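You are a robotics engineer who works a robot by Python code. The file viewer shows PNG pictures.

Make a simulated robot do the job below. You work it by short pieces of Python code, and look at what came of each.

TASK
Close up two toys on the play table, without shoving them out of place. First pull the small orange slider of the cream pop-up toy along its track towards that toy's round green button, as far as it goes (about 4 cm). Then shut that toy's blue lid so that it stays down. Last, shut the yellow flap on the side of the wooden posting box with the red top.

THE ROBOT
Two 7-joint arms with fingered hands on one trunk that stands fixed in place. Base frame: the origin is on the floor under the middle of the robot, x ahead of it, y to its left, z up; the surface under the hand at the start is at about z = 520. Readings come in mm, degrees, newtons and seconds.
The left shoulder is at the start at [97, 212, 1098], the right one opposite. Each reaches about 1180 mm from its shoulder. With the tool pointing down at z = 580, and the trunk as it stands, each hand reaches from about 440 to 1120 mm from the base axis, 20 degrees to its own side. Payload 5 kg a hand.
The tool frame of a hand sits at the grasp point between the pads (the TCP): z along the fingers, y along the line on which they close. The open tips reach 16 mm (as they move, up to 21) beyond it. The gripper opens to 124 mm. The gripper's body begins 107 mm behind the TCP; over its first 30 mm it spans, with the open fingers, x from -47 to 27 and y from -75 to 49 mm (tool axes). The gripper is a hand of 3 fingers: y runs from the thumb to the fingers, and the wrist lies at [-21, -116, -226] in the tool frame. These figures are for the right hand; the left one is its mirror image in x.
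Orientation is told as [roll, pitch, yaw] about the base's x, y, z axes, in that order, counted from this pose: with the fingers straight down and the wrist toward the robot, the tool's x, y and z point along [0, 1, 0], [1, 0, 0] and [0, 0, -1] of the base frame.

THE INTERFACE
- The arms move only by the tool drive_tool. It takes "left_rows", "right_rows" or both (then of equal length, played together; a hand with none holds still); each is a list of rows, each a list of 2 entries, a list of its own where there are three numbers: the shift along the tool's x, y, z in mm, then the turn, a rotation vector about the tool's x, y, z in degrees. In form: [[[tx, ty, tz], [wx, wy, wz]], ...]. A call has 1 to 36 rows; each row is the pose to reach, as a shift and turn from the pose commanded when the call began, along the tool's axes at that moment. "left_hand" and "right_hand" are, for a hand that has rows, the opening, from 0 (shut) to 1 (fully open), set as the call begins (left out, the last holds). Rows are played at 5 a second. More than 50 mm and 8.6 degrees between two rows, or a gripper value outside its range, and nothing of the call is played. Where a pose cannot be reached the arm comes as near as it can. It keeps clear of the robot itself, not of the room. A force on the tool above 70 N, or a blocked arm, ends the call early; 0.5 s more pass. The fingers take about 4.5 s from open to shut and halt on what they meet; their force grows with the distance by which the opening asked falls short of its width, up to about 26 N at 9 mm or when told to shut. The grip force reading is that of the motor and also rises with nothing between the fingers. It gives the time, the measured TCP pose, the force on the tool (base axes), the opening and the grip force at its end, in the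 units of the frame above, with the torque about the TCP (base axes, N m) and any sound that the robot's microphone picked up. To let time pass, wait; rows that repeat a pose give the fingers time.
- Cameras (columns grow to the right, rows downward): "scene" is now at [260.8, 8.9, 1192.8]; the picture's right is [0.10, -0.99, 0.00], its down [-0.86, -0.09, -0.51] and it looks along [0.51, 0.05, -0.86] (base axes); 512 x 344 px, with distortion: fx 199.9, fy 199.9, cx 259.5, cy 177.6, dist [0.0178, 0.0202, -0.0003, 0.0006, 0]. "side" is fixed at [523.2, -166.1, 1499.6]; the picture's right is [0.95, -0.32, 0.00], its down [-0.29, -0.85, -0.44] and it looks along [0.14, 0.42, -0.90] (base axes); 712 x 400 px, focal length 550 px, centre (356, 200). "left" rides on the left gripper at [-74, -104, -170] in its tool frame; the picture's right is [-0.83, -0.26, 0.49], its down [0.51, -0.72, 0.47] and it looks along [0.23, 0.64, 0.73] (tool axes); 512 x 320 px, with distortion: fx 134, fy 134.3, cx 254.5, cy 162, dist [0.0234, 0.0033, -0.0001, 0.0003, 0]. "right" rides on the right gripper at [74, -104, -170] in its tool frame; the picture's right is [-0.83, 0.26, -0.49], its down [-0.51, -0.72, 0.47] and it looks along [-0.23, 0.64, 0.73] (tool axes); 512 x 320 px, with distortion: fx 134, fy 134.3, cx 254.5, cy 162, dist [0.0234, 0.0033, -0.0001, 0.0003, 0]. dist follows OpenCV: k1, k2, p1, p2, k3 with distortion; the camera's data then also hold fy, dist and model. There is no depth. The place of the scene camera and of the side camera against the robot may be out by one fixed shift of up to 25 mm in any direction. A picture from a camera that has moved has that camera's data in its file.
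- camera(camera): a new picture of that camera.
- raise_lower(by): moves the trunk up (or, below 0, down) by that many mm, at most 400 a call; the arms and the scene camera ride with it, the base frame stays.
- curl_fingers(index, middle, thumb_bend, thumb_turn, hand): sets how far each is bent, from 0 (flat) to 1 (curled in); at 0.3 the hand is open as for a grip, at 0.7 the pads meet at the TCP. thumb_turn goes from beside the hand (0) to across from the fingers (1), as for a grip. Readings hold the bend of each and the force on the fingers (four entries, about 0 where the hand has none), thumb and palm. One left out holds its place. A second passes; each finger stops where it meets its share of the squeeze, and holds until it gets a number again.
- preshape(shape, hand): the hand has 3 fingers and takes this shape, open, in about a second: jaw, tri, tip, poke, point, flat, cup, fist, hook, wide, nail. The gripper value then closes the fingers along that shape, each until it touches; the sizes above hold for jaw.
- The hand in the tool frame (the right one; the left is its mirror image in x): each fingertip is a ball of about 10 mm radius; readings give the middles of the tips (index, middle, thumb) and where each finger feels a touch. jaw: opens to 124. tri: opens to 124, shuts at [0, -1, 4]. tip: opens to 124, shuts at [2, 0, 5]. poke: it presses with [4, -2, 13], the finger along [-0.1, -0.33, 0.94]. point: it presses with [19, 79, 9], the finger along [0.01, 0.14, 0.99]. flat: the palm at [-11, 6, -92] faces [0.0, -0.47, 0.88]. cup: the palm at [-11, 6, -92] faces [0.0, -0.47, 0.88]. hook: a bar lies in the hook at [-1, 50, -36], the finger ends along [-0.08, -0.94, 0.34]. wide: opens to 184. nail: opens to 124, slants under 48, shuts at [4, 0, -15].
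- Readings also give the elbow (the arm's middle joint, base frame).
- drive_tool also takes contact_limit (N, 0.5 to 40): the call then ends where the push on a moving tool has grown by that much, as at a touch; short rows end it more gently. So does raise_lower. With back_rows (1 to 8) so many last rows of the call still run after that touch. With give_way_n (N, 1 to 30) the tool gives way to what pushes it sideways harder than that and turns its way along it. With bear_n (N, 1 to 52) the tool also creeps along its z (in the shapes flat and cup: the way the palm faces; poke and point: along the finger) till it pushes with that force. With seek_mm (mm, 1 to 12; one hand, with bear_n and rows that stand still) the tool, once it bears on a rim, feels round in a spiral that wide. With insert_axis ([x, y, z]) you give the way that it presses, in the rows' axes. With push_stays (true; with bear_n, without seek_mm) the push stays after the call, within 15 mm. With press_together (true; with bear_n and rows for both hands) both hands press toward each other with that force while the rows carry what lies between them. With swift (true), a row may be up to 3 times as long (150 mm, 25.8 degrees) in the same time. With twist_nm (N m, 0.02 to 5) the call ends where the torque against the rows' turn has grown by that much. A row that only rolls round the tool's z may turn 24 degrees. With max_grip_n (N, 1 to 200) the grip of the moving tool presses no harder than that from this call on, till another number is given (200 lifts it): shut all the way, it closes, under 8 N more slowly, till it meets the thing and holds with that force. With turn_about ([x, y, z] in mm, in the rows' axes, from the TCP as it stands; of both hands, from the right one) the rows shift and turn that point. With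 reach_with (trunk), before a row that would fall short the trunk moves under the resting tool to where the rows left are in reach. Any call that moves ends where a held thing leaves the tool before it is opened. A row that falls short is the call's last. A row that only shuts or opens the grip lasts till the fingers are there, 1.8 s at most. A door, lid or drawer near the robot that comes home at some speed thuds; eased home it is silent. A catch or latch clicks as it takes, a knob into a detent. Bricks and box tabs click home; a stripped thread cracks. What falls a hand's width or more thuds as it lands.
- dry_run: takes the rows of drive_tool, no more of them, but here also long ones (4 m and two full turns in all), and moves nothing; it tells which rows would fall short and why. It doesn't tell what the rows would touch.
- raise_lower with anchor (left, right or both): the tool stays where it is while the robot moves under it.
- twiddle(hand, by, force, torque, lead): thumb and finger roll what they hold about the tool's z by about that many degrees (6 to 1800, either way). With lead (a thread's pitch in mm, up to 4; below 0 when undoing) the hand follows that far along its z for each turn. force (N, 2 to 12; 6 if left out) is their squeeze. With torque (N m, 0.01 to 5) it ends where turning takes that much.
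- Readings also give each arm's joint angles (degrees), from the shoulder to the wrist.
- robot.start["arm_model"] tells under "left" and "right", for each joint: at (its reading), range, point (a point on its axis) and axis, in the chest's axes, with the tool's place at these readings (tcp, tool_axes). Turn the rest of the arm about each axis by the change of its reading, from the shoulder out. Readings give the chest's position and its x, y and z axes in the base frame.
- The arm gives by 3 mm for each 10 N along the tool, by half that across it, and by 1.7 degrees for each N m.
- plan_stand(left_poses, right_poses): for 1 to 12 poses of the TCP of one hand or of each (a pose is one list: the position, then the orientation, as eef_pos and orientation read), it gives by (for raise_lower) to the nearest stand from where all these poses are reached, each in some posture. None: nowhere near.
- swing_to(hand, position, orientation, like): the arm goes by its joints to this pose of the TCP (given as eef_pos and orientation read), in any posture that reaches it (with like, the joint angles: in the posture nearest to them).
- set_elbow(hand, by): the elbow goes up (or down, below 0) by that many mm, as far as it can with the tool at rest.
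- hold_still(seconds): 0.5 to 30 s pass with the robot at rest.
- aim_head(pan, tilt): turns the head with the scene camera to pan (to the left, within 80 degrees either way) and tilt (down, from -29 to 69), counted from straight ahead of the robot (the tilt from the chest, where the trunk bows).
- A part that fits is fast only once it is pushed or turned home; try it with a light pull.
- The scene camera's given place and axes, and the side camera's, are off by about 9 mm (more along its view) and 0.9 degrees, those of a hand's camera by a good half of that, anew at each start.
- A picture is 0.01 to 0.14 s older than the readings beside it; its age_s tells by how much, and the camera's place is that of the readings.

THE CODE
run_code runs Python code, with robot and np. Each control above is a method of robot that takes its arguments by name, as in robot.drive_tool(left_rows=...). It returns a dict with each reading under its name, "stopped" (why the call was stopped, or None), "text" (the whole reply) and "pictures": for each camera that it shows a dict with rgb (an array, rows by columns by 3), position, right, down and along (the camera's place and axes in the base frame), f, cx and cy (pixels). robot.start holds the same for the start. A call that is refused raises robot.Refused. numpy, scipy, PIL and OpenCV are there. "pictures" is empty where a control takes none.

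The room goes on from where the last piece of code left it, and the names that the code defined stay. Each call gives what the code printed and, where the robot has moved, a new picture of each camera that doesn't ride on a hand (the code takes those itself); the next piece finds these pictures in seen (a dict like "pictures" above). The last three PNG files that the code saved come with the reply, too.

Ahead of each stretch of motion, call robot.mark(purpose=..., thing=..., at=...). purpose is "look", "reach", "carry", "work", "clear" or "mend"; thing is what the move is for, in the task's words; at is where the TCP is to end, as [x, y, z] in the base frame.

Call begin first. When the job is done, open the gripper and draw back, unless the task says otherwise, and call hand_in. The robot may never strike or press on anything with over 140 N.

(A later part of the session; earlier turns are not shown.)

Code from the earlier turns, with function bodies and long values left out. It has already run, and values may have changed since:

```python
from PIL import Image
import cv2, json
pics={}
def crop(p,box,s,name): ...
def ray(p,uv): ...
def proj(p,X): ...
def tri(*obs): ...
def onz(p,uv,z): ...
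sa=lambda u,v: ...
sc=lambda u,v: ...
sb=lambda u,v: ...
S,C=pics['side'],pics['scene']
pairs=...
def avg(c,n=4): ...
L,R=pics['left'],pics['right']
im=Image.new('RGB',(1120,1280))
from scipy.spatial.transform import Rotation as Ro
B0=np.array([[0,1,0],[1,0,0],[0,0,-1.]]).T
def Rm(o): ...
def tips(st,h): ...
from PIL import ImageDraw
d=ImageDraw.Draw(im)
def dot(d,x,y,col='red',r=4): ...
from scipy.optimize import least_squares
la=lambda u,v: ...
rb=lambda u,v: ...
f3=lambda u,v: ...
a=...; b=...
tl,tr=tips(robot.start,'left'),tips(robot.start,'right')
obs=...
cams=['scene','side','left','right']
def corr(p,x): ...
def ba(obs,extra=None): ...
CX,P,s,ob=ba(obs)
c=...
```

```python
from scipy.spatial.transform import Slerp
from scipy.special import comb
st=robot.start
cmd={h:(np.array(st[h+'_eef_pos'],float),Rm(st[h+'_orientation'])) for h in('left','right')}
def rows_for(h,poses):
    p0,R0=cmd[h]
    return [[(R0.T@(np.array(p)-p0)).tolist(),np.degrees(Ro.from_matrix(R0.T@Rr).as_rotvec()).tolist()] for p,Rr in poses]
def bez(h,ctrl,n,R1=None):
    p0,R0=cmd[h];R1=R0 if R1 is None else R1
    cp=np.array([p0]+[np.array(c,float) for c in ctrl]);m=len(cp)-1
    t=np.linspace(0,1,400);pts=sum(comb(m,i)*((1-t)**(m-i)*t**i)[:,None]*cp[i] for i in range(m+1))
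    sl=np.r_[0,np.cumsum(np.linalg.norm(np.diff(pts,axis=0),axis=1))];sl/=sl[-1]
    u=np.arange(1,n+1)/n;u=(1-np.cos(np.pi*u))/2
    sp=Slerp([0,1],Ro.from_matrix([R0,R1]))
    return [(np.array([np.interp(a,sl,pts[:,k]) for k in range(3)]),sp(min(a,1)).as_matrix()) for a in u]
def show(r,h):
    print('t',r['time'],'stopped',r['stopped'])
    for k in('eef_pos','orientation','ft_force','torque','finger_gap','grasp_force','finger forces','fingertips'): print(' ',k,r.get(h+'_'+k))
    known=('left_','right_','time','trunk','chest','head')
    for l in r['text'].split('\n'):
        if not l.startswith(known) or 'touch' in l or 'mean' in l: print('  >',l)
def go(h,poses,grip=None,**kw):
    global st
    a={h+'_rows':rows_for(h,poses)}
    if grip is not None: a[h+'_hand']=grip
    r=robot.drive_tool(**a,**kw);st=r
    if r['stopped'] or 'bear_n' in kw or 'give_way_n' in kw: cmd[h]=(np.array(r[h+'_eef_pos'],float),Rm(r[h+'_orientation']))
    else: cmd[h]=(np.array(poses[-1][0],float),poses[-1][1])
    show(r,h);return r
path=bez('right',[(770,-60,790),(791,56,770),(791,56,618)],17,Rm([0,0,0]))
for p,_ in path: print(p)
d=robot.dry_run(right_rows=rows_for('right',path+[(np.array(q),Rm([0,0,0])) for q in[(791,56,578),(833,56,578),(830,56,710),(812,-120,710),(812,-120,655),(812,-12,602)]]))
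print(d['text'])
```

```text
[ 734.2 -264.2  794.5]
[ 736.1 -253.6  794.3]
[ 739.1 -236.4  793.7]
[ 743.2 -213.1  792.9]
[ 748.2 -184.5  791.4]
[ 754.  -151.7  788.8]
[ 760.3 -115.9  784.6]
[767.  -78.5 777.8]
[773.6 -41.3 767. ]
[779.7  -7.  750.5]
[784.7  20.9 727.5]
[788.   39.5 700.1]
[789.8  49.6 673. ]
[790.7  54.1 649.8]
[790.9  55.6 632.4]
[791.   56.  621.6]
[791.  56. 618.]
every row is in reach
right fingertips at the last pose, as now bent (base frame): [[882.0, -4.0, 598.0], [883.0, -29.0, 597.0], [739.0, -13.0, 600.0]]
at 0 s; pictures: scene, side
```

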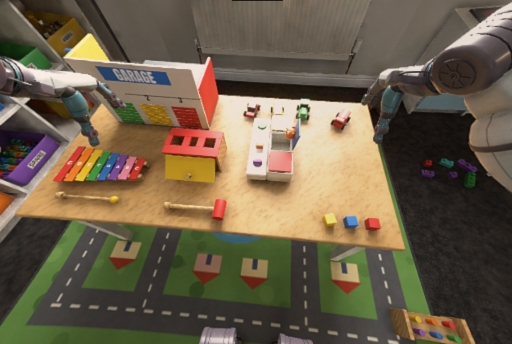

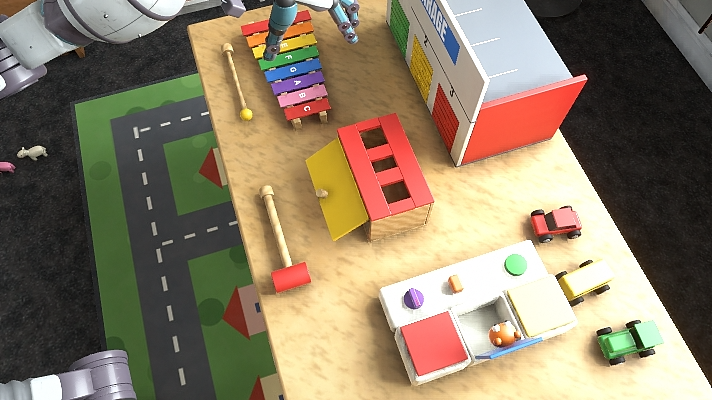

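```python
robot.mark(purpose='reach',thing='small orange slider of the pop-up toy',at=[791,56,618])
r=go('right',path,grip=0.30)
def snap():
    return {c:robot.camera(camera=c)['pictures'][c] for c in cams}
p1=snap()
def cc(ps,c): return corr(ps[c],CX[c])
def view(ps,c,ctr,half,s,name=None,marks=()):
    q=cc(ps,c);u=proj(q,ctr);x0,y0=int(u[0]-half),int(u[1]-half)
    im=Image.fromarray(q['rgb']).crop((x0,y0,x0+2*half,y0+2*half)).resize((2*half*s,2*half*s),Image.BICUBIC)
    d=ImageDraw.Draw(im)
    for m in marks:
        u=proj(q,m);dot(d,(u[0]+.5-x0)*s,(u[1]+.5-y0)*s,'magenta',3)
    if name: im.save(name)
    print(c,'origin',x0,y0,'scale',s);return im
mk=list(tips(st,'right'))+[P['slider top'],P['green'],P['red fl'],P['yellow nl']]
view(p1,'right',(791,52,590),70,8,'a.png',mk)
view(p1,'left',(791,52,600),70,8,'b.png',mk)
view(p1,'scene',(791,52,600),45,10,'c.png',mk)
```

```text
t 3.8 stopped None
  eef_pos [787.8, 55.3, 618.3]
  orientation [0.0, 0.0, 0.0]
  ft_force [-0.2, 0.1, 0.7]
  torque [-0.01, -0.02, 0.0]
  finger_gap 36.8
  grasp_force 0.1
  finger forces [0.0, 0.1, 0.0, 0.0, 0.0, 0.1]
  fingertips [[8.4, 27.7, 5.2], [-14.7, 28.6, 5.5], [0.3, -29.7, 3.7]]
  > right joints allow a turn about the tool's z of: [60.0, -220.0]
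right origin 177 124 scale 8
left origin 352 13 scale 8
scene origin 214 95 scale 10
at 4 s; pictures: scene, side, a.png, b.png, c.png
```

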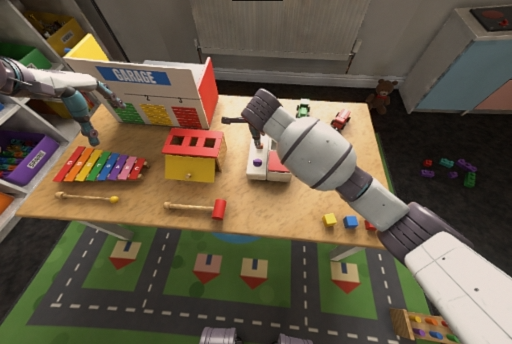

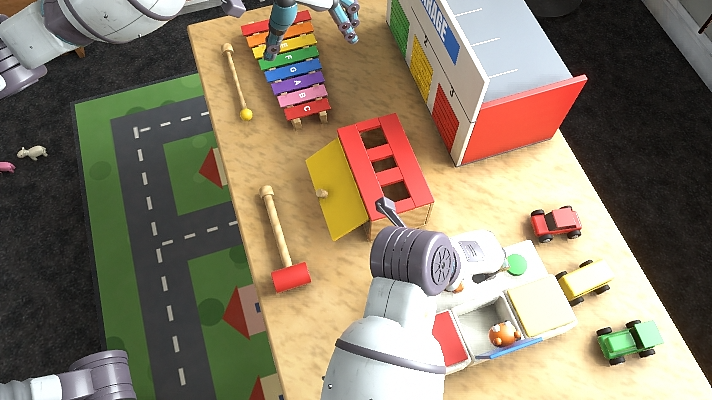

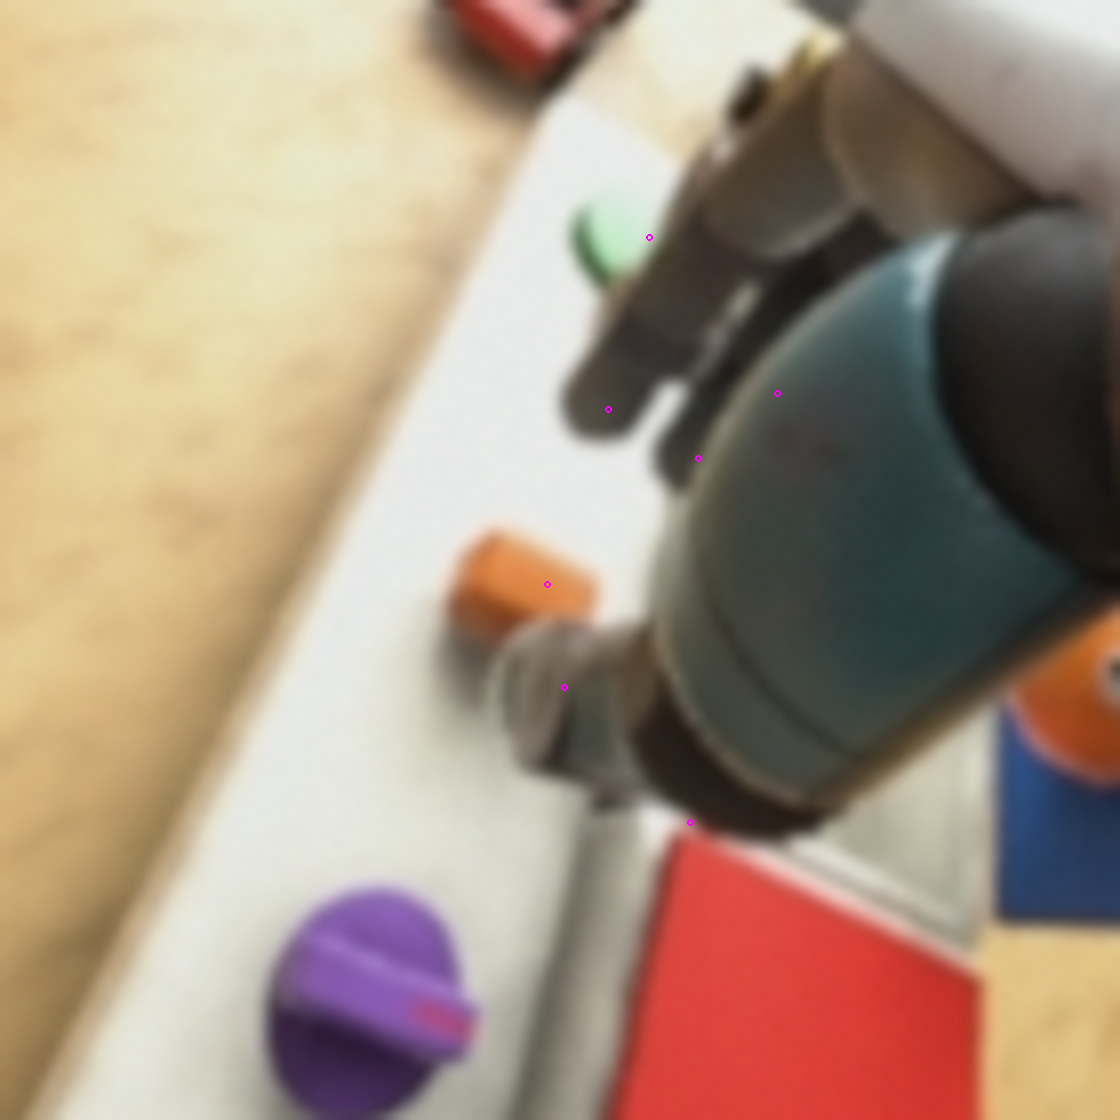

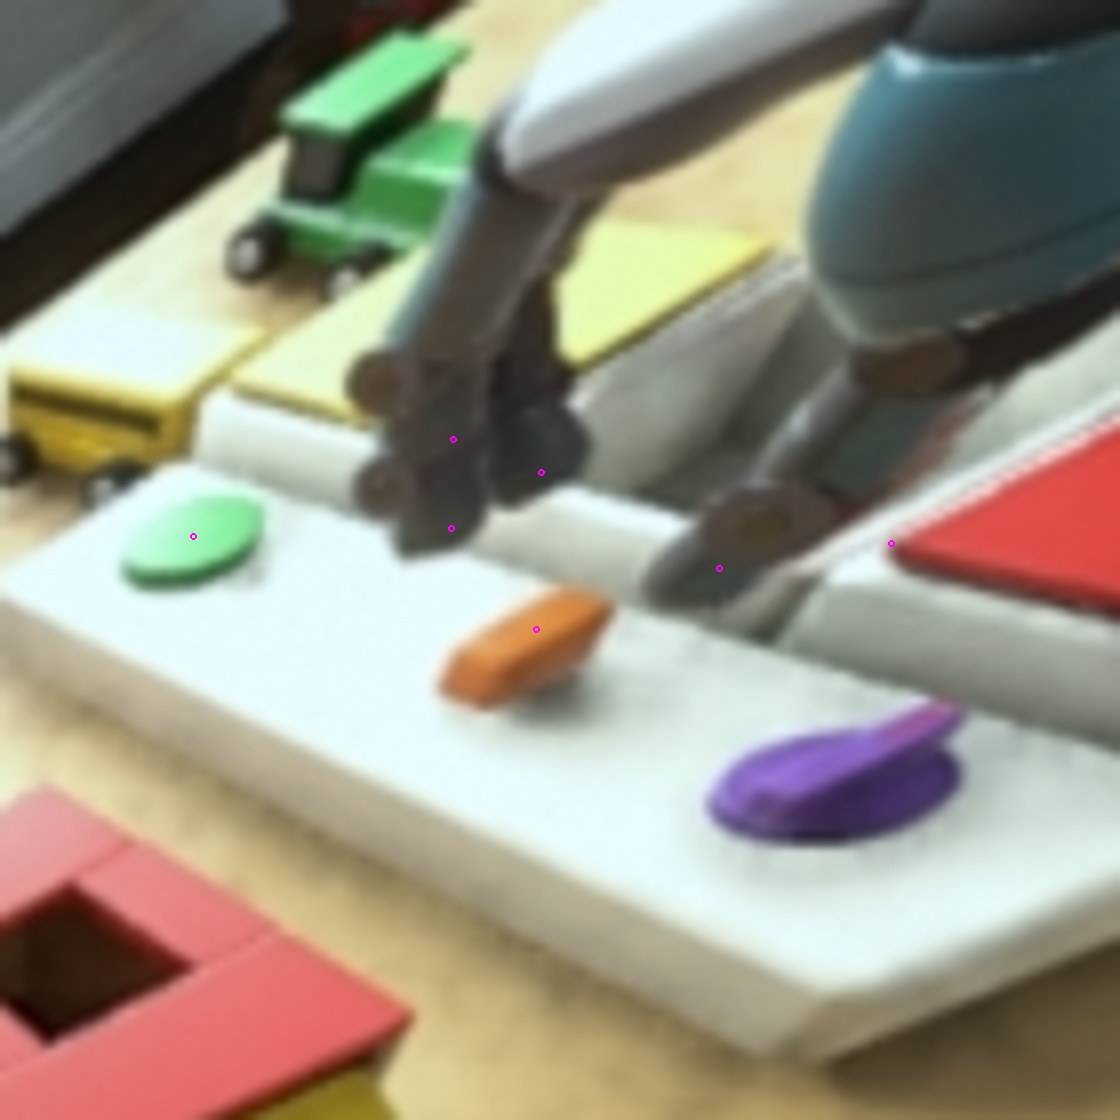

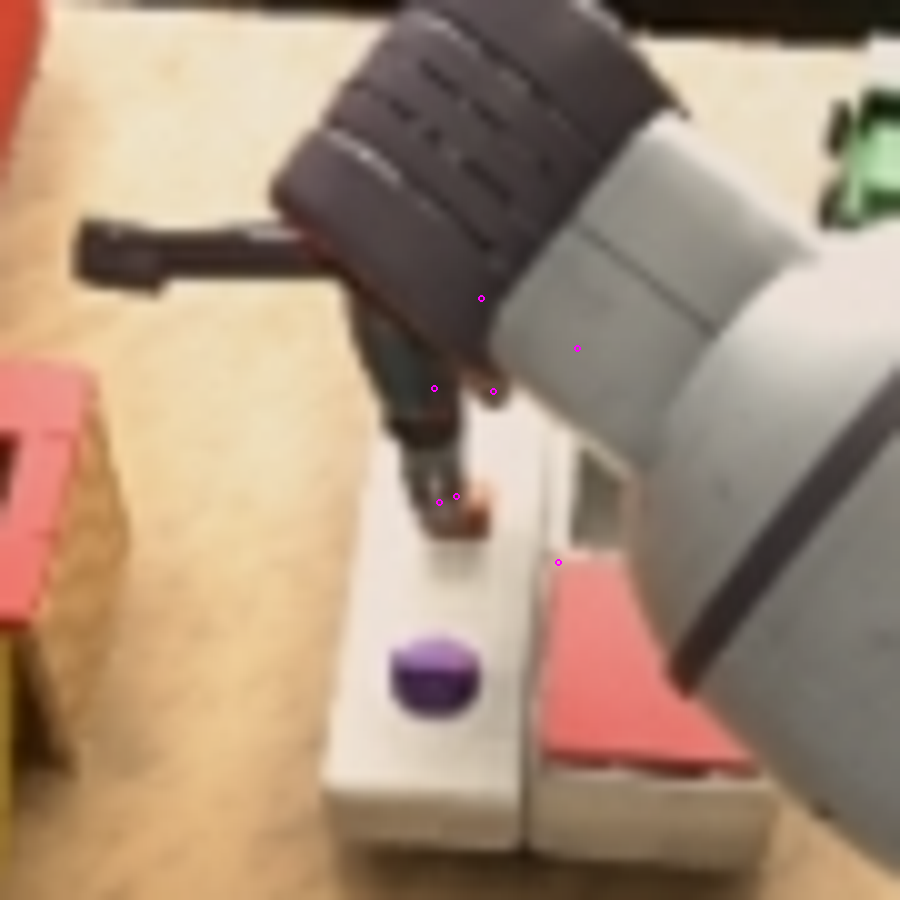

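```python
def px(x0,y0,s): return lambda u,v:(x0+u/s-.5,y0+v/s-.5)
a=px(177,124,8);b=px(352,13,8);c=px(214,95,10)
t1=tips(st,'right')
obs+=[('right',p1['right'],'slider top',a(533,572),.8),('right',p1['right'],'red fl',a(684,823),.8),('right',p1['right'],'red fr',a(981,984),.7),
('right',p1['right'],t1[0],a(601,402),.7),('left',p1['left'],t1[0],b(438,525),1),('left',p1['left'],t1[2],b(705,572),1),
('right',p1['right'],'ptop',a(390,998),.8),('left',p1['left'],'ptop',b(860,745),1),('side',S,'ptop',sa(278,385),.7),('right',R,'ptop',rb(345,716),.8),
('right',p1['right'],'deck fl',a(558,102),1.5),('left',L,'deck fl',la(400,432),1.5),('left',L,'deck nl',la(915,685),1.5)]
CX,P,s,ob=ba(obs)
for c_ in cams: print(c_,CX[c_])
for k in P: print(k,P[k])
print(np.sqrt(np.mean(s.fun**2)))
q=cc(p1,'right');z=P['slider top'][2]
for uv in[(497,530),(465,568),(598,580)]: print(onz(q,a(*uv),z))
q=corr(S,CX['side'])
for uv in[(447,283),(483,273),(515,343),(478,358)]: print(onz(q,sa(*uv),z))
print(st['text'])
```

```text
scene [  6.3 -14.3   8.5  -0.3   0.4   0.2]
side [ 4.7  0.9 -0.5 -0.2  0.2 -0.1]
left [ 5.   0.4 -2.7 -0.3  1.1  0.3]
right [ 5.4  0.2  1.7 -0.2  0.4 -0.1]
blue bottom near [766.3 -76.1 590.2]
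blue top far [850.5 -90.6 668.6]
blue top near [766.6 -90.9 669. ]
box fl [798.3 389.5 626.7]
box foot nr [682.4 193.6 520.2]
box fr [797.4 191.4 626.8]
box nl [680.7 389.1 626.7]
box nr [680.8 191.9 626.6]
deck fl [955.9  90.  555.1]
deck nl [666.4  91.1 552.6]
flap hinge r [676.8 198.9 620.3]
flap l [610.6 378.9 565.5]
flap r [611.7 201.3 562.5]
garage back [1113.4  289.7  529.6]
garage foot [900.6 293.4 524.9]
green [906.1  52.6 570.3]
head [810.  -61.  629.9]
knob [614.5 289.8 587.5]
ptop [711.8  51.6 577.6]
purple [712.2  53.2 568.7]
red fl [754.3   9.  587.3]
red fr [753.6 -72.9 587.1]
red nl [667.9   8.6 587.3]
red nr [668.2 -73.  587.3]
slider top [789.4  52.3 579.7]
yellow fl [950.9   8.7 587.3]
yellow nl [864.8   9.6 587.5]
yellow nr [865.1 -73.2 587.4]
0.4592962954298218
[796.4  64.9 579.7]
[785.1  68.4 579.7]
[797.3  38.6 579.7]
[781.7  66.2 579.7]
[795.1  65.6 579.7]
[795.6  38.7 579.7]
[781.3  37.8 579.7]
time: 3.8
left_eef_pos: [665.5, 472.5, 776.2]
left_orientation: [0.1, 0.0, 0.1]
left_ft_force: [-0.3, -0.3, -0.4]
left_torque: [0.0, 0.01, -0.02]
left_finger_gap: 123.6
left_grasp_force: 0.0
left_shape: jaw
left_bend: [0.3, 0.3, 0.3, 0.97]
left_finger forces: [0.1, 0.0, 0.0, 0.0, 0.1, 0.0]
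left_fingertips: [[-8.8, 71.1, 3.6], [15.9, 71.6, 5.0], [-0.1, -71.8, 2.3]]
left_joint angles: [41.8, 49.7, 9.4, 117.0, 47.2, -84.1, 14.8]
left_elbow: [165.1, 581.2, 799.0]
right_eef_pos: [787.8, 55.3, 618.3]
right_orientation: [0.0, 0.0, 0.0]
right_ft_force: [-0.2, 0.1, 0.7]
right_torque: [-0.01, -0.02, 0.0]
right_finger_gap: 36.8
right_grasp_force: 0.1
right_shape: jaw
right_bend: [0.58, 0.58, 0.58, 1.0]
right_finger forces: [0.0, 0.1, 0.0, 0.0, 0.0, 0.1]
right_fingertips: [[8.4, 27.7, 5.2], [-14.7, 28.6, 5.5], [0.3, -29.7, 3.7]]
right_joint angles: [76.6, 16.4, -55.9, 94.7, 12.5, -83.4, 55.1]
right_elbow: [416.6, -318.9, 756.9]
right joints allow a turn about the tool's z of: [60.0, -220.0]
trunk travel left (down, up): [-287.0, 276.0]
chest position: [79.8, 0.7, 1109.9]
chest axes: [[0.8134, 0.0, -0.5817], [0.0, 1.0, 0.0001], [0.5817, -0.0001, 0.8134]]
head pan, tilt: [5.8, 59.3]
at 4 s; pictures: none, as the robot has not moved
```

```python
def sync(h): cmd[h]=(np.array(st[h+'_eef_pos'],float),Rm(st[h+'_orientation']))
sync('right')
robot.mark(purpose='reach',thing='small orange slider of the pop-up toy',at=[790,55.3,578])
r=go('right',bez('right',[(790,55.3,600),(790,55.3,578)],6),contact_limit=4)
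if not r['stopped']:
    r=go('right',[cmd['right']],grip=0.0,max_grip_n=6)
p2=snap()
mk=list(tips(st,'right'))+[P['slider top'],P['green'],P['red fl'],P['red nl']]
view(p2,'right',(791,52,580),70,7,'a.png',mk)
view(p2,'left',(791,52,590),70,7,'b.png',mk)
```

```text
t 6.1 stopped None
  eef_pos [790.8, 55.6, 577.6]
  orientation [0.0, 0.0, 0.1]
  ft_force [0.6, 0.3, -0.2]
  torque [-0.02, -0.01, -0.02]
  finger_gap 36.8
  grasp_force 0.0
  finger forces [0.0, 0.0, 0.0, 0.0, 0.0, 0.0]
  fingertips [[8.4, 27.7, 5.2], [-14.7, 28.6, 5.5], [0.3, -29.7, 3.7]]
  > right joints allow a turn about the tool's z of: [70.0, -210.0]
t 7.8 stopped None
  eef_pos [790.3, 55.4, 577.7]
  orientation [0.0, 0.0, 0.0]
  ft_force [-1.3, 0.0, -0.2]
  torque [0.01, -0.02, -0.03]
  finger_gap 16.7
  grasp_force 6.0
  finger forces [3.1, 1.5, 0.1, 0.1, 5.2, 0.0]
  fingertips [[9.1, 16.0, 4.6], [-15.8, 16.7, 5.2], [0.3, -19.8, 3.2]]
  > left_mean force: [0.01, 0.03, 0.1]
  > right_mean force: [0.35, -0.19, 0.11]
  > right_touch: [[8.3, 7.7, 5.2], [-15.7, 9.1, 4.9], [0.0, -12.1, 3.2]]
  > right joints allow a turn about the tool's z of: [70.0, -210.0]
right origin 184 119 scale 7
left origin 349 17 scale 7
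at 8 s; pictures: scene, side, a.png, b.png
```

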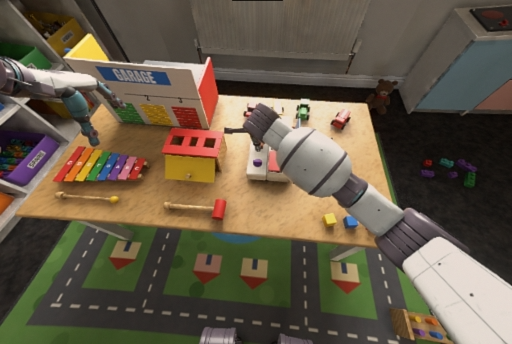

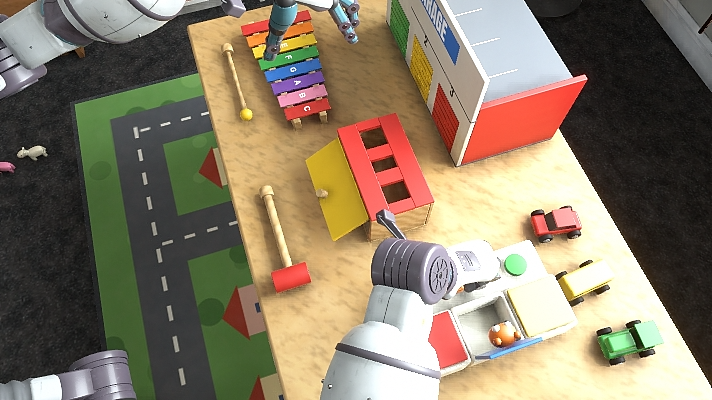

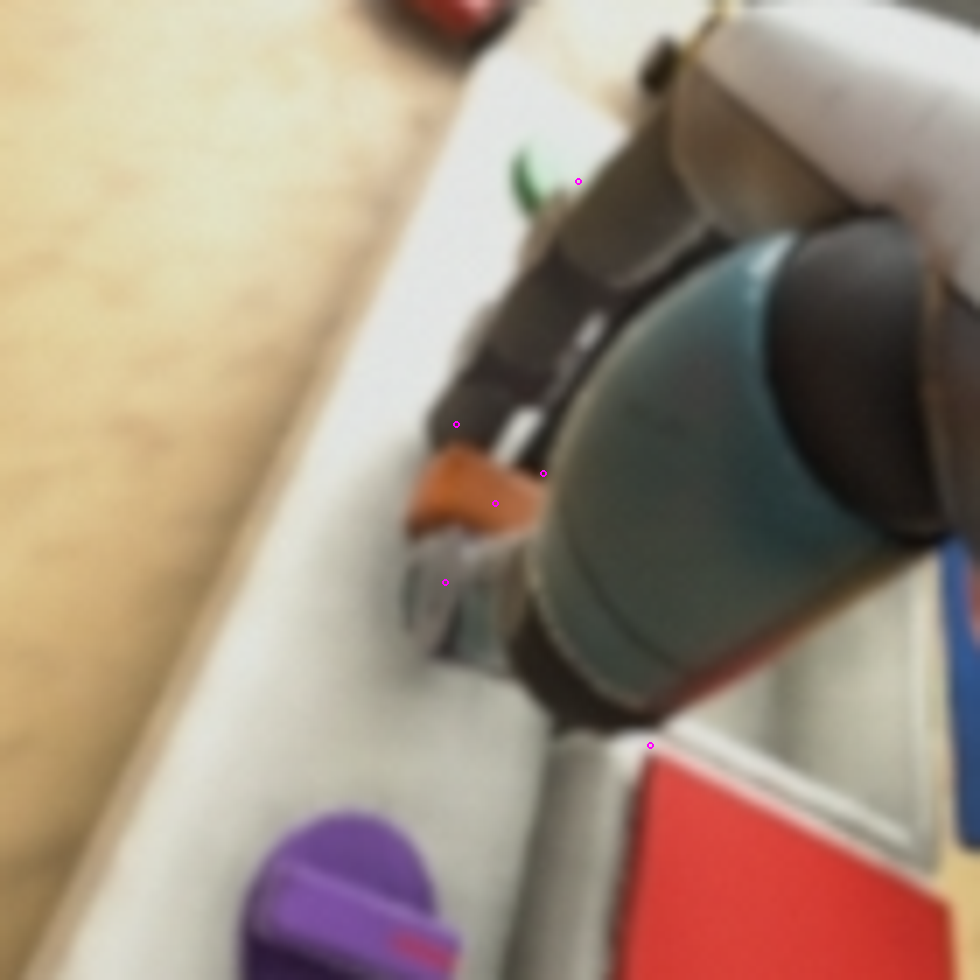

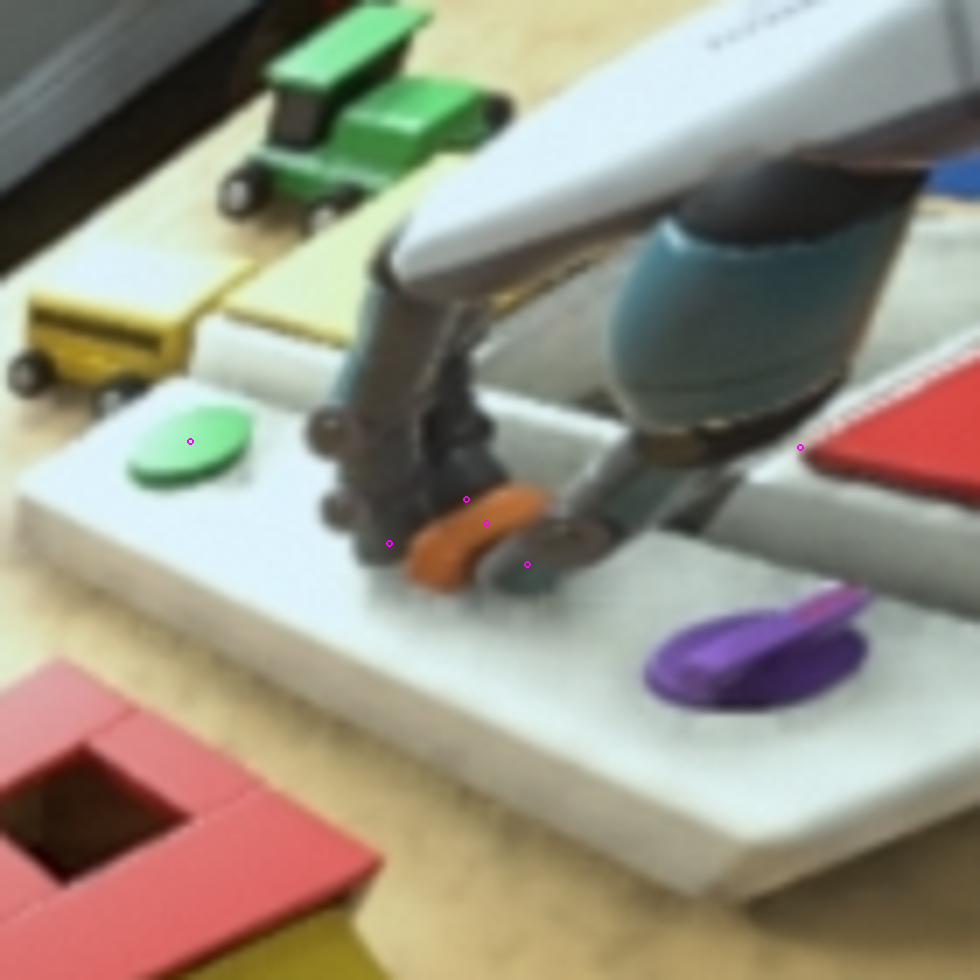

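```python
def green(p):
    im=p['rgb'][240:290,490:560].astype(int);m=(im[...,1]-im[...,0]>45)&(im[...,1]-im[...,2]>25)
    v,u=np.nonzero(m);return (u.mean()+490,v.mean()+240),m.sum()
def purple(p,box):
    x0,y0,x1,y1=box;im=p['rgb'][y0:y1,x0:x1].astype(int);m=(im[...,2]-im[...,1]>35)&(im[...,0]-im[...,1]>12)
    v,u=np.nonzero(m);return (round(u.mean()+x0,2),round(v.mean()+y0,2)),m.sum()
print(green(S),green(p2['side']))
robot.mark(purpose='work',thing='small orange slider of the pop-up toy',at=[831.5,55.5,578])
r=go('right',[(np.array([790+d_,55.3+d_*.005,578]),cmd['right'][1]) for d_ in(2,6,11,16,21,26,30,34,37,39,40.5,41.5)],contact_limit=5)
p3=snap()
for ps in(pics,p2,p3): print(purple(ps['left'],(425,90,490,130)),purple(ps['scene'],(245,150,270,172)))
mk=list(tips(st,'right'))+[P['slider top'],P['slider top']+[40,0,0],P['green'],P['red fl'],P['red nl'],P['ptop']]
view(p3,'right',(791,52,580),80,6,'a.png',mk)
view(p3,'left',(791,52,590),70,7,'b.png',mk)
```

```text
((np.float64(515.3725490196078), np.float64(264.01960784313724)), np.int64(357)) ((np.float64(515.0), np.float64(264.13483146067415)), np.int64(356))
t 10.5 stopped None
  eef_pos [834.0, 56.1, 576.8]
  orientation [0.0, 0.0, 0.0]
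  ft_force [-2.0, -2.1, 0.3]
  torque [-0.03, 0.02, 0.0]
  finger_gap 16.9
  grasp_force 5.9
  finger forces [2.9, 1.3, 0.1, 0.0, 5.6, 0.0]
  fingertips [[9.1, 16.0, 4.6], [-16.0, 17.0, 4.1], [0.3, -19.8, 3.2]]
  > right_touch: [[8.8, 8.6, 5.3], [-16.2, 8.1, 4.0], [0.6, -11.2, 3.1]]
  > right joints allow a turn about the tool's z of: [120.0, -140.0]
code9:7: RuntimeWarning: Mean of empty slice.
  v,u=np.nonzero(m);return (round(u.mean()+x0,2),round(v.mean()+y0,2)),m.sum()
numpy/_core/_methods.py:144: RuntimeWarning: invalid value encountered in scalar divide
  ret = ret.dtype.type(ret / rcount)
((np.float64(456.91), np.float64(109.25)), np.int64(319)) ((np.float64(nan), np.float64(nan)), np.int64(0))
((np.float64(457.31), np.float64(109.51)), np.int64(298)) ((np.float64(257.06), np.float64(161.24)), np.int64(17))
((np.float64(455.46), np.float64(109.53)), np.int64(292)) ((np.float64(256.73), np.float64(160.27)), np.int64(11))
right origin 166 136 scale 6
left origin 349 17 scale 7
at 11 s; pictures: scene, side, a.png, b.png
```

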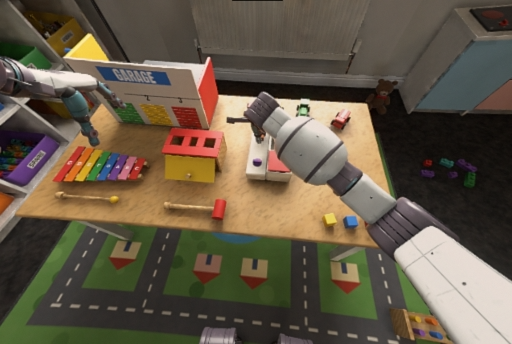

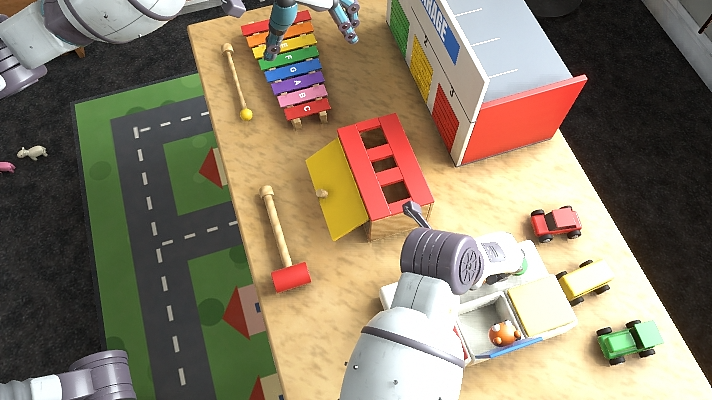

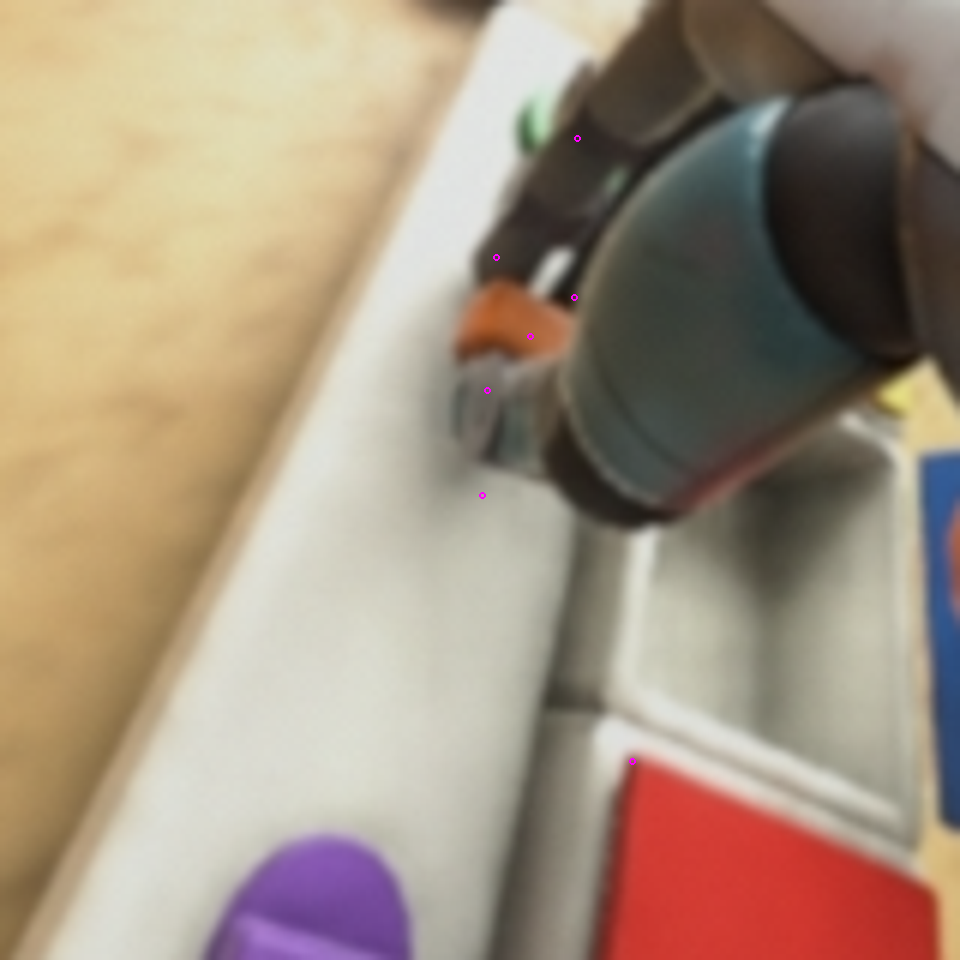

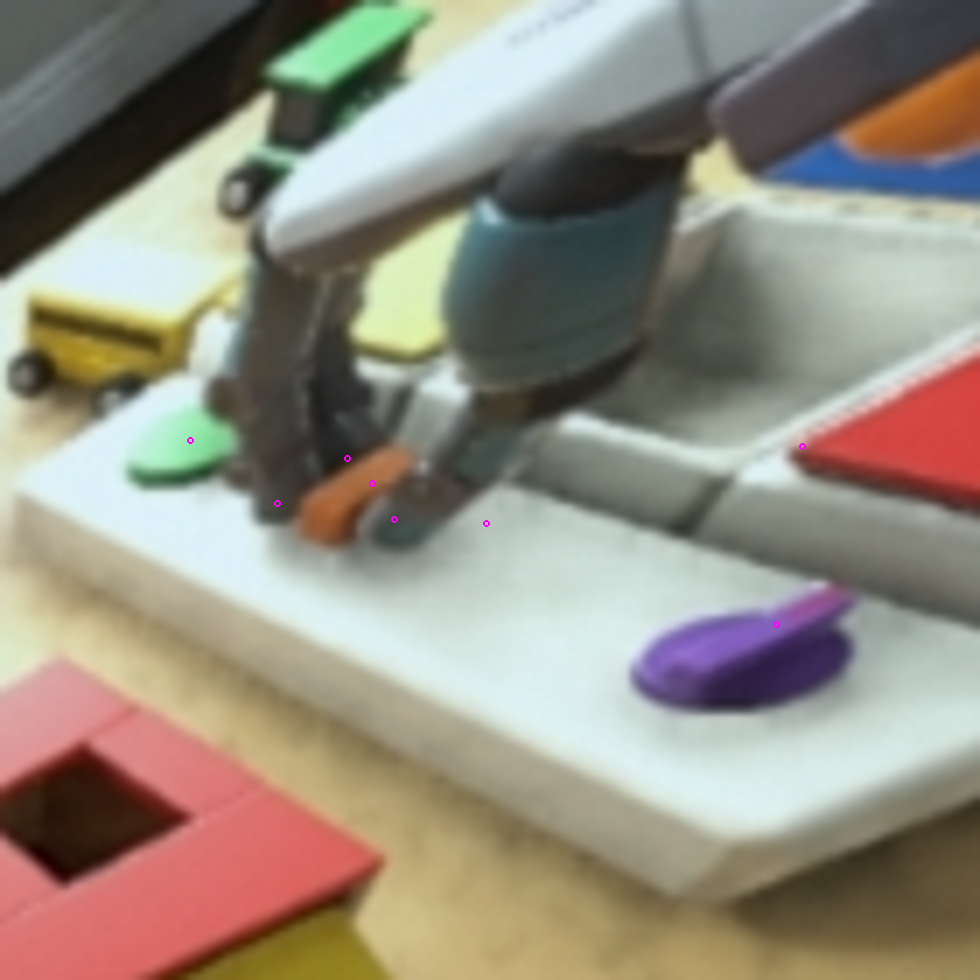

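```python
def shift(pa,pb,ctr,half):
    x,y=int(round(ctr[0])),int(round(ctr[1]))
    A=cv2.resize(pa['rgb'][y-half:y+half,x-half:x+half],None,fx=10,fy=10,interpolation=cv2.INTER_CUBIC)
    m=6
    Bm=cv2.resize(pb['rgb'][y-half-m:y+half+m,x-half-m:x+half+m],None,fx=10,fy=10,interpolation=cv2.INTER_CUBIC)
    rr=cv2.matchTemplate(Bm,A,cv2.TM_CCOEFF_NORMED);_,mx,_,lc=cv2.minMaxLoc(rr)
    return np.array(lc)/10-m,mx
def wshift(psa,psb,c,X,half=8):
    q=cc(psa,c);u=proj(q,X);d,mx=shift(psa[c],psb[c],u,half)
    return onz(cc(psb,c),u+d,X[2])-X,round(mx,2)
for n in['deck nl','deck fl','yellow nr','head','blue top near']: print('side',n,wshift(pics,p3,'side',P[n],7))
print('side far corner',wshift(pics,p3,'side',np.array([955,-78,583.])))
for n in['deck nl','purple','red fl']: print('left',n,wshift(pics,p3,'left',P[n],12))
a=px(166,136,6)
q=cc(p3,'right')
print('slider corner now',onz(q,a(499,279),579.7),'red fl',onz(q,a(634,752),587.3))
a=px(184,119,7);q=cc(p2,'right')
print('slider corner before',onz(q,a(457,445),579.7),'red fl',onz(q,a(652,747),587.3))
```

```text
side deck nl (array([1.9, 1.3, 0. ]), 0.97)
side deck fl (array([ 1.1, -0.4,  0. ]), 0.98)
side yellow nr (array([0.5, 0.9, 0. ]), 0.91)
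side head (array([0.5, 0.9, 0. ]), 0.98)
side blue top near (array([0.7, 0.9, 0. ]), 0.95)
side far corner (array([0.3, 0.1, 0. ]), 0.99)
left deck nl (array([1.6, 1.6, 0. ]), 1.0)
left purple (array([1.2, 1.7, 0. ]), 0.99)
left red fl (array([1.3, 0.8, 0. ]), 0.87)
slider corner now [839.6  65.1 579.7] red fl [755.9   9.  587.3]
slider corner before [797.4  65.  579.7] red fl [754.2   8.6 587.3]
at 11 s; pictures: none, as the robot has not moved
```

```python
sync('right')
robot.mark(purpose='clear',thing='small orange slider of the pop-up toy',at=cmd['right'][0].tolist())
r=go('right',[cmd['right']],grip=0.25)
path=bez('right',[(834,58,700),(825,30,770),(809,-135,775),(809,-128,656)],16,Rm([0,0,0]))
for p,_ in path: print(p)
assert r['right_finger_gap']>26 and all(p[2]>703 for p,_ in path if -118<p[1]<-35)
robot.mark(purpose='reach',thing='blue lid of the pop-up toy',at=[809,-128,656])
r=go('right',path)
p4=snap()
mk=list(tips(st,'right'))+[P['slider top']+[41.5,.5,0],P['blue top near'],P['blue top far']]
view(p4,'right',(809,-70,630),100,5,'a.png',mk)
view(p4,'side',(809,-20,600),100,5,'b.png',mk)
view(p4,'scene',(809,-50,620),50,9,'c.png',mk)
```

```text
t 11.9 stopped None
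  eef_pos [834.9, 55.5, 578.8]
  orientation [0.0, 0.0, 0.0]
  ft_force [0.3, -0.1, -0.2]
  torque [0.05, -0.01, -0.03]
  finger_gap 30.2
  grasp_force 0.1
  finger forces [0.0, 0.1, 0.0, 0.1, 0.1, 0.1]
  fingertips [[8.6, 24.9, 4.8], [-15.7, 24.5, 4.9], [-0.5, -26.2, 3.6]]
  > left_mean force: [0.36, 0.06, -0.06]
  > right_mean force: [-0.68, -0.21, -0.71]
  > right joints allow a turn about the tool's z of: [120.0, -140.0]
[834.   56.1 580.2]
[834.   56.2 590.3]
[833.8  55.8 606.6]
[833.3  54.1 628.6]
[832.3  49.6 655. ]
[830.5  39.6 683.8]
[827.5  21.3 711.2]
[823.7  -6.  731.7]
[819.5 -38.8 741. ]
[815.6 -71.5 738.4]
[812.4 -98.8 725.4]
[ 810.4 -116.8  705.8]
[ 809.4 -125.4  685.6]
[ 809.1 -128.   669.5]
[ 809.  -128.1  659.4]
[ 809. -128.  656.]
t 15.5 stopped None
  eef_pos [809.2, -129.4, 654.8]
  orientation [0.0, 0.0, 0.0]
  ft_force [0.2, 0.4, -0.3]
  torque [-0.05, 0.0, -0.02]
  finger_gap 30.6
  grasp_force 0.0
  finger forces [0.0, 0.1, 0.0, 0.1, 0.0, 0.1]
  fingertips [[8.6, 24.9, 4.8], [-15.7, 24.5, 4.9], [-0.5, -26.2, 3.6]]
  > right joints allow a turn about the tool's z of: [60.0, -210.0]
right origin 112 75 scale 5
side origin 386 214 scale 5
scene origin 236 85 scale 9
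at 15 s; pictures: scene, side, a.png, b.png, c.png
```

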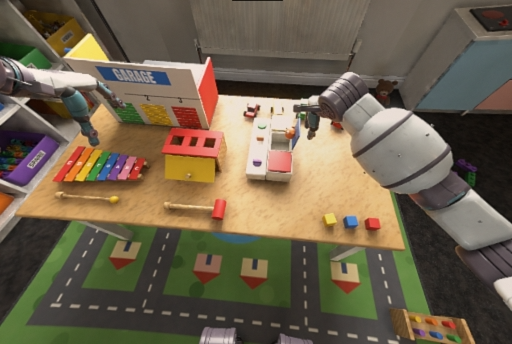

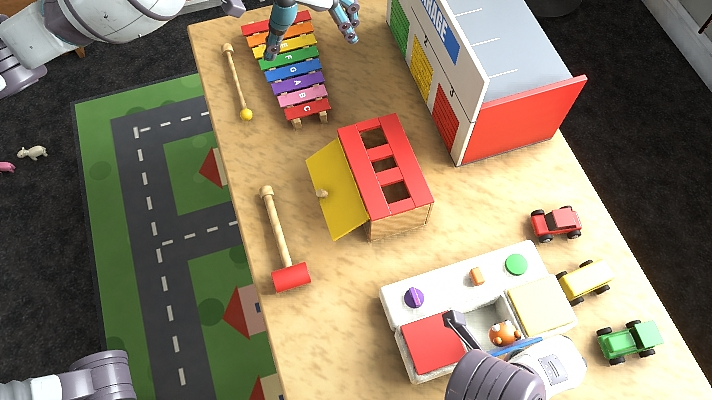

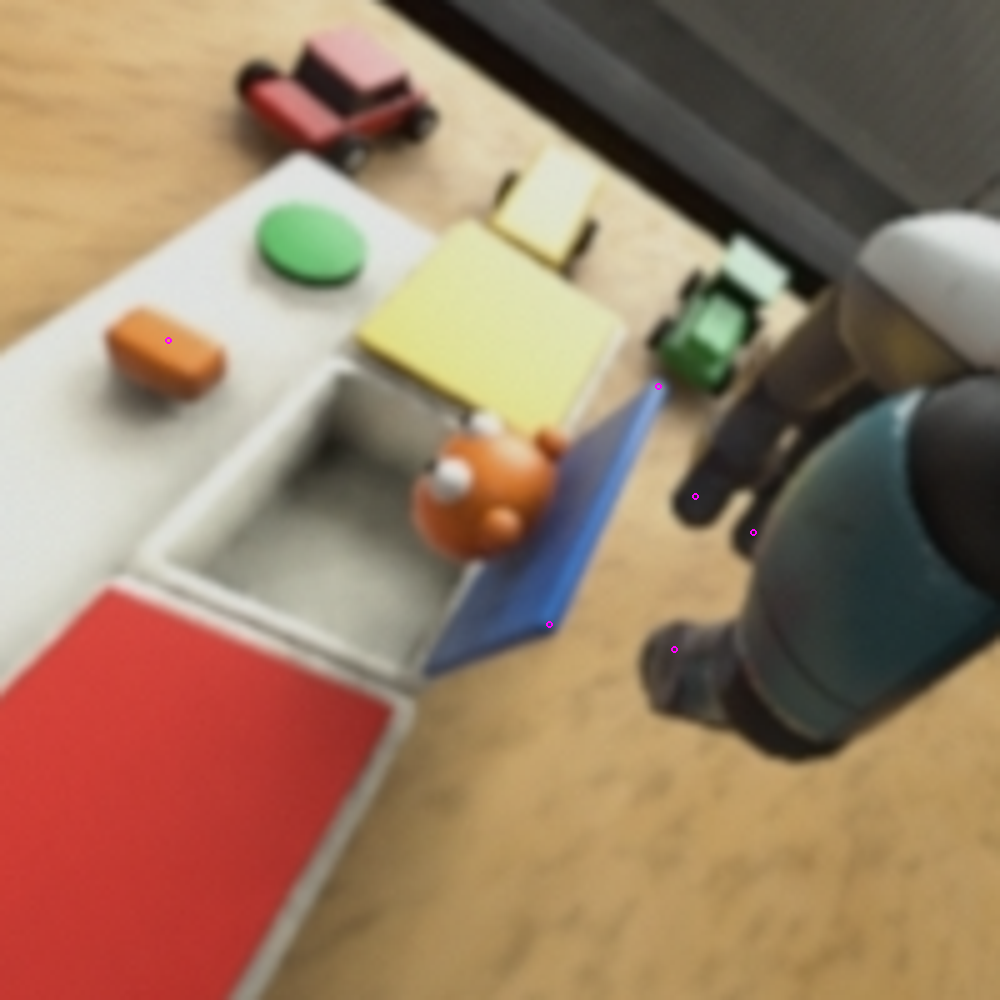

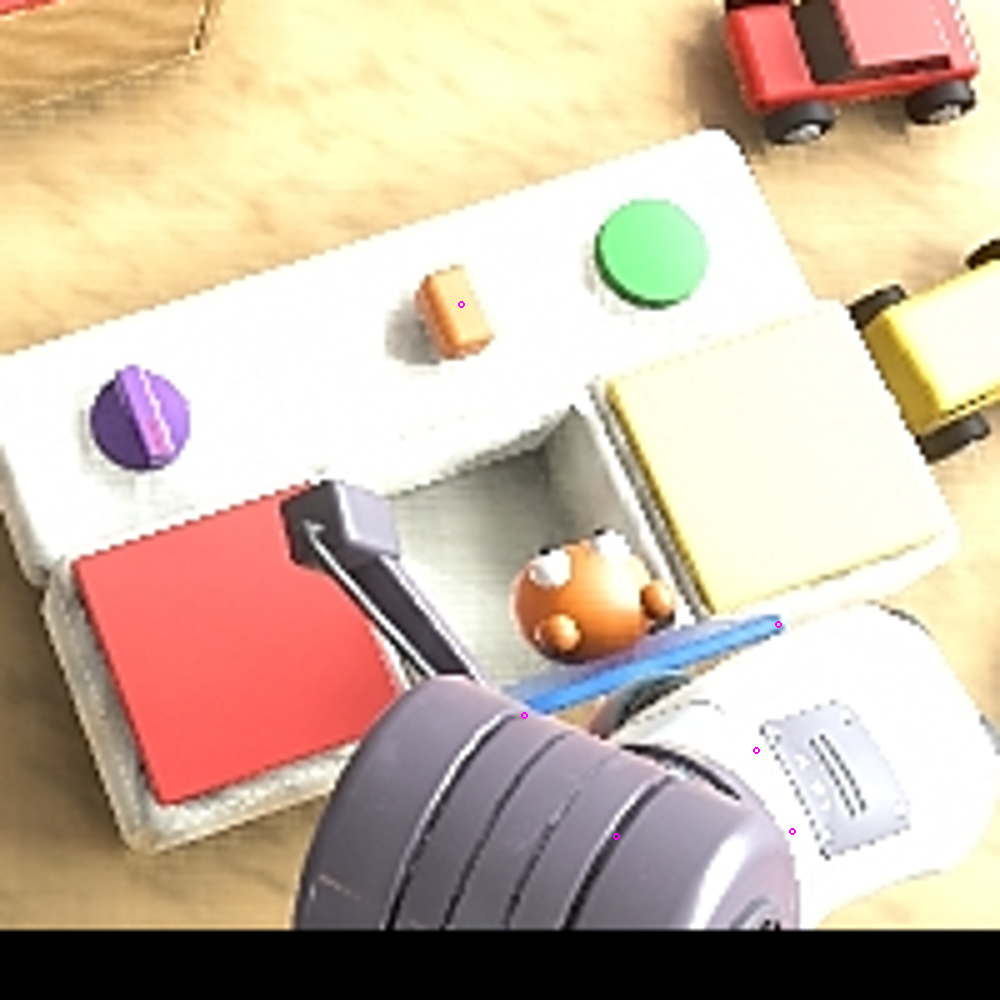

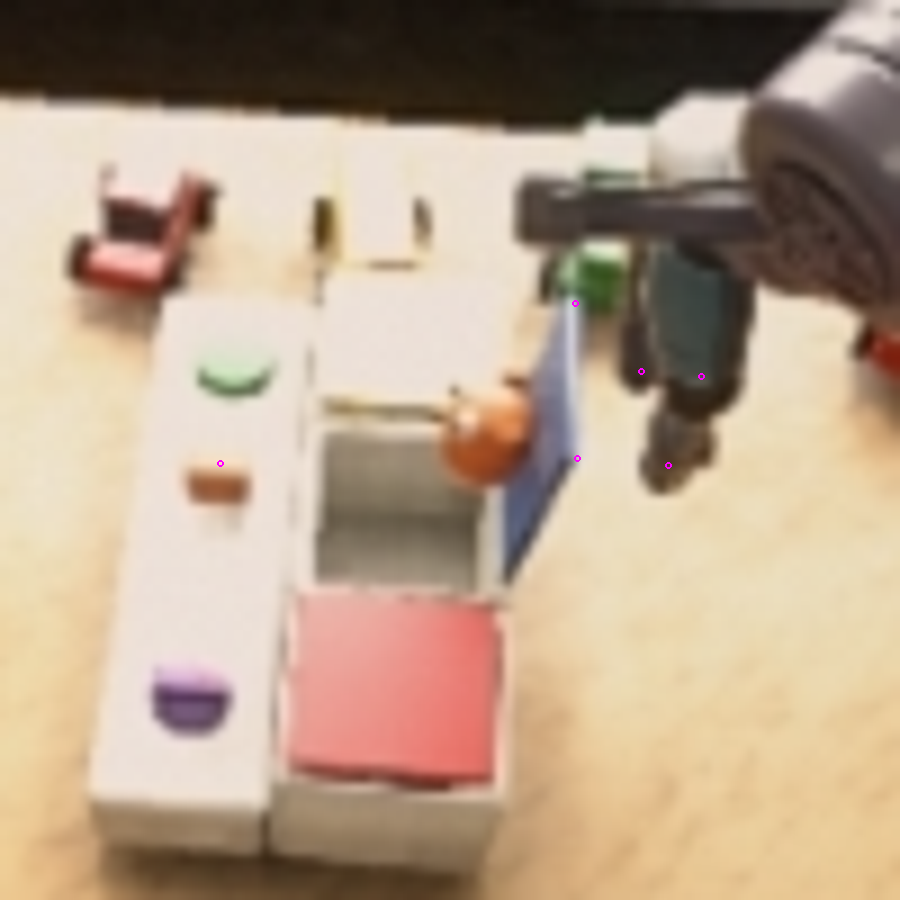

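```python
def travel(ps):
    q=cc(pics,'side');u=proj(q,P['slider top']);x,y=int(round(u[0])),int(round(u[1]));h=11
    A=cv2.resize(S['rgb'][y-h:y+h,x-h:x+h],None,fx=10,fy=10,interpolation=cv2.INTER_CUBIC)
    Bm=cv2.resize(ps['side']['rgb'][y-h-20:y+h+5,x-h-5:x+h+35],None,fx=10,fy=10,interpolation=cv2.INTER_CUBIC)
    _,mx,_,lc=cv2.minMaxLoc(cv2.matchTemplate(Bm,A,cv2.TM_CCOEFF_NORMED))
    ds=onz(q,u+np.array(lc)/10-[5,20],P['slider top'][2])-P['slider top']
    g=wshift(pics,ps,'side',P['green'],14)[0];pp=wshift(pics,ps,'side',P['purple'],14)[0]
    print('slider',ds,mx,'green',g,'purple',pp);return ds[0]-(g[0]+pp[0])/2
tv=travel(p4);print('travel',tv)
assert tv>38.5
sync('right')
def lidp(th,r_=67,d_=11):
    t=np.radians(th);return np.array([809.5,-75+r_*np.cos(t)-d_*np.sin(t)-8.6,585.3+r_*np.sin(t)+d_*np.cos(t)+4.8])
R0=Rm([0,0,0])
path=[(np.array([809.3,-125,654.8]),R0),(np.array([809.4,-117,654.8]),R0)]+[(lidp(t),R0) for t in(101,92,83,73,63,53,43,34,26,19,14,11)]
robot.mark(purpose='work',thing='blue lid of the pop-up toy',at=lidp(-1).tolist())
r=go('right',path)
p5=snap()
print(wshift(pics,p5,'side',P['green'],14),wshift(pics,p5,'left',P['purple'],12))
mk=list(tips(st,'right'))
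view(p5,'right',(809,-30,590),70,7,'a.png',mk)
view(p5,'left',(809,-10,590),60,8,'b.png',mk)
```

```text
slider [41.1  0.9  0. ] 0.9804316759109497 green [1.1 0.  0. ] purple [1.1 1.3 0. ]
travel 39.9703828225812
t 18.7 stopped None
  eef_pos [808.8, -19.3, 616.7]
  orientation [0.0, 0.0, 0.0]
  ft_force [0.0, 0.3, 1.2]
  torque [-0.02, -0.01, 0.0]
  finger_gap 30.6
  grasp_force 0.0
  finger forces [0.3, 0.0, 0.0, 0.1, 0.0, 0.0]
  fingertips [[8.6, 24.9, 4.8], [-15.7, 24.5, 4.9], [-0.5, -26.2, 3.6]]
  > right joints allow a turn about the tool's z of: [60.0, -210.0]
(array([1.4, 1.5, 0. ]), 0.68) (array([1.2, 1.1, 0. ]), 1.0)
right origin 180 126 scale 7
left origin 383 6 scale 8
at 19 s; pictures: scene, side, a.png, b.png
```

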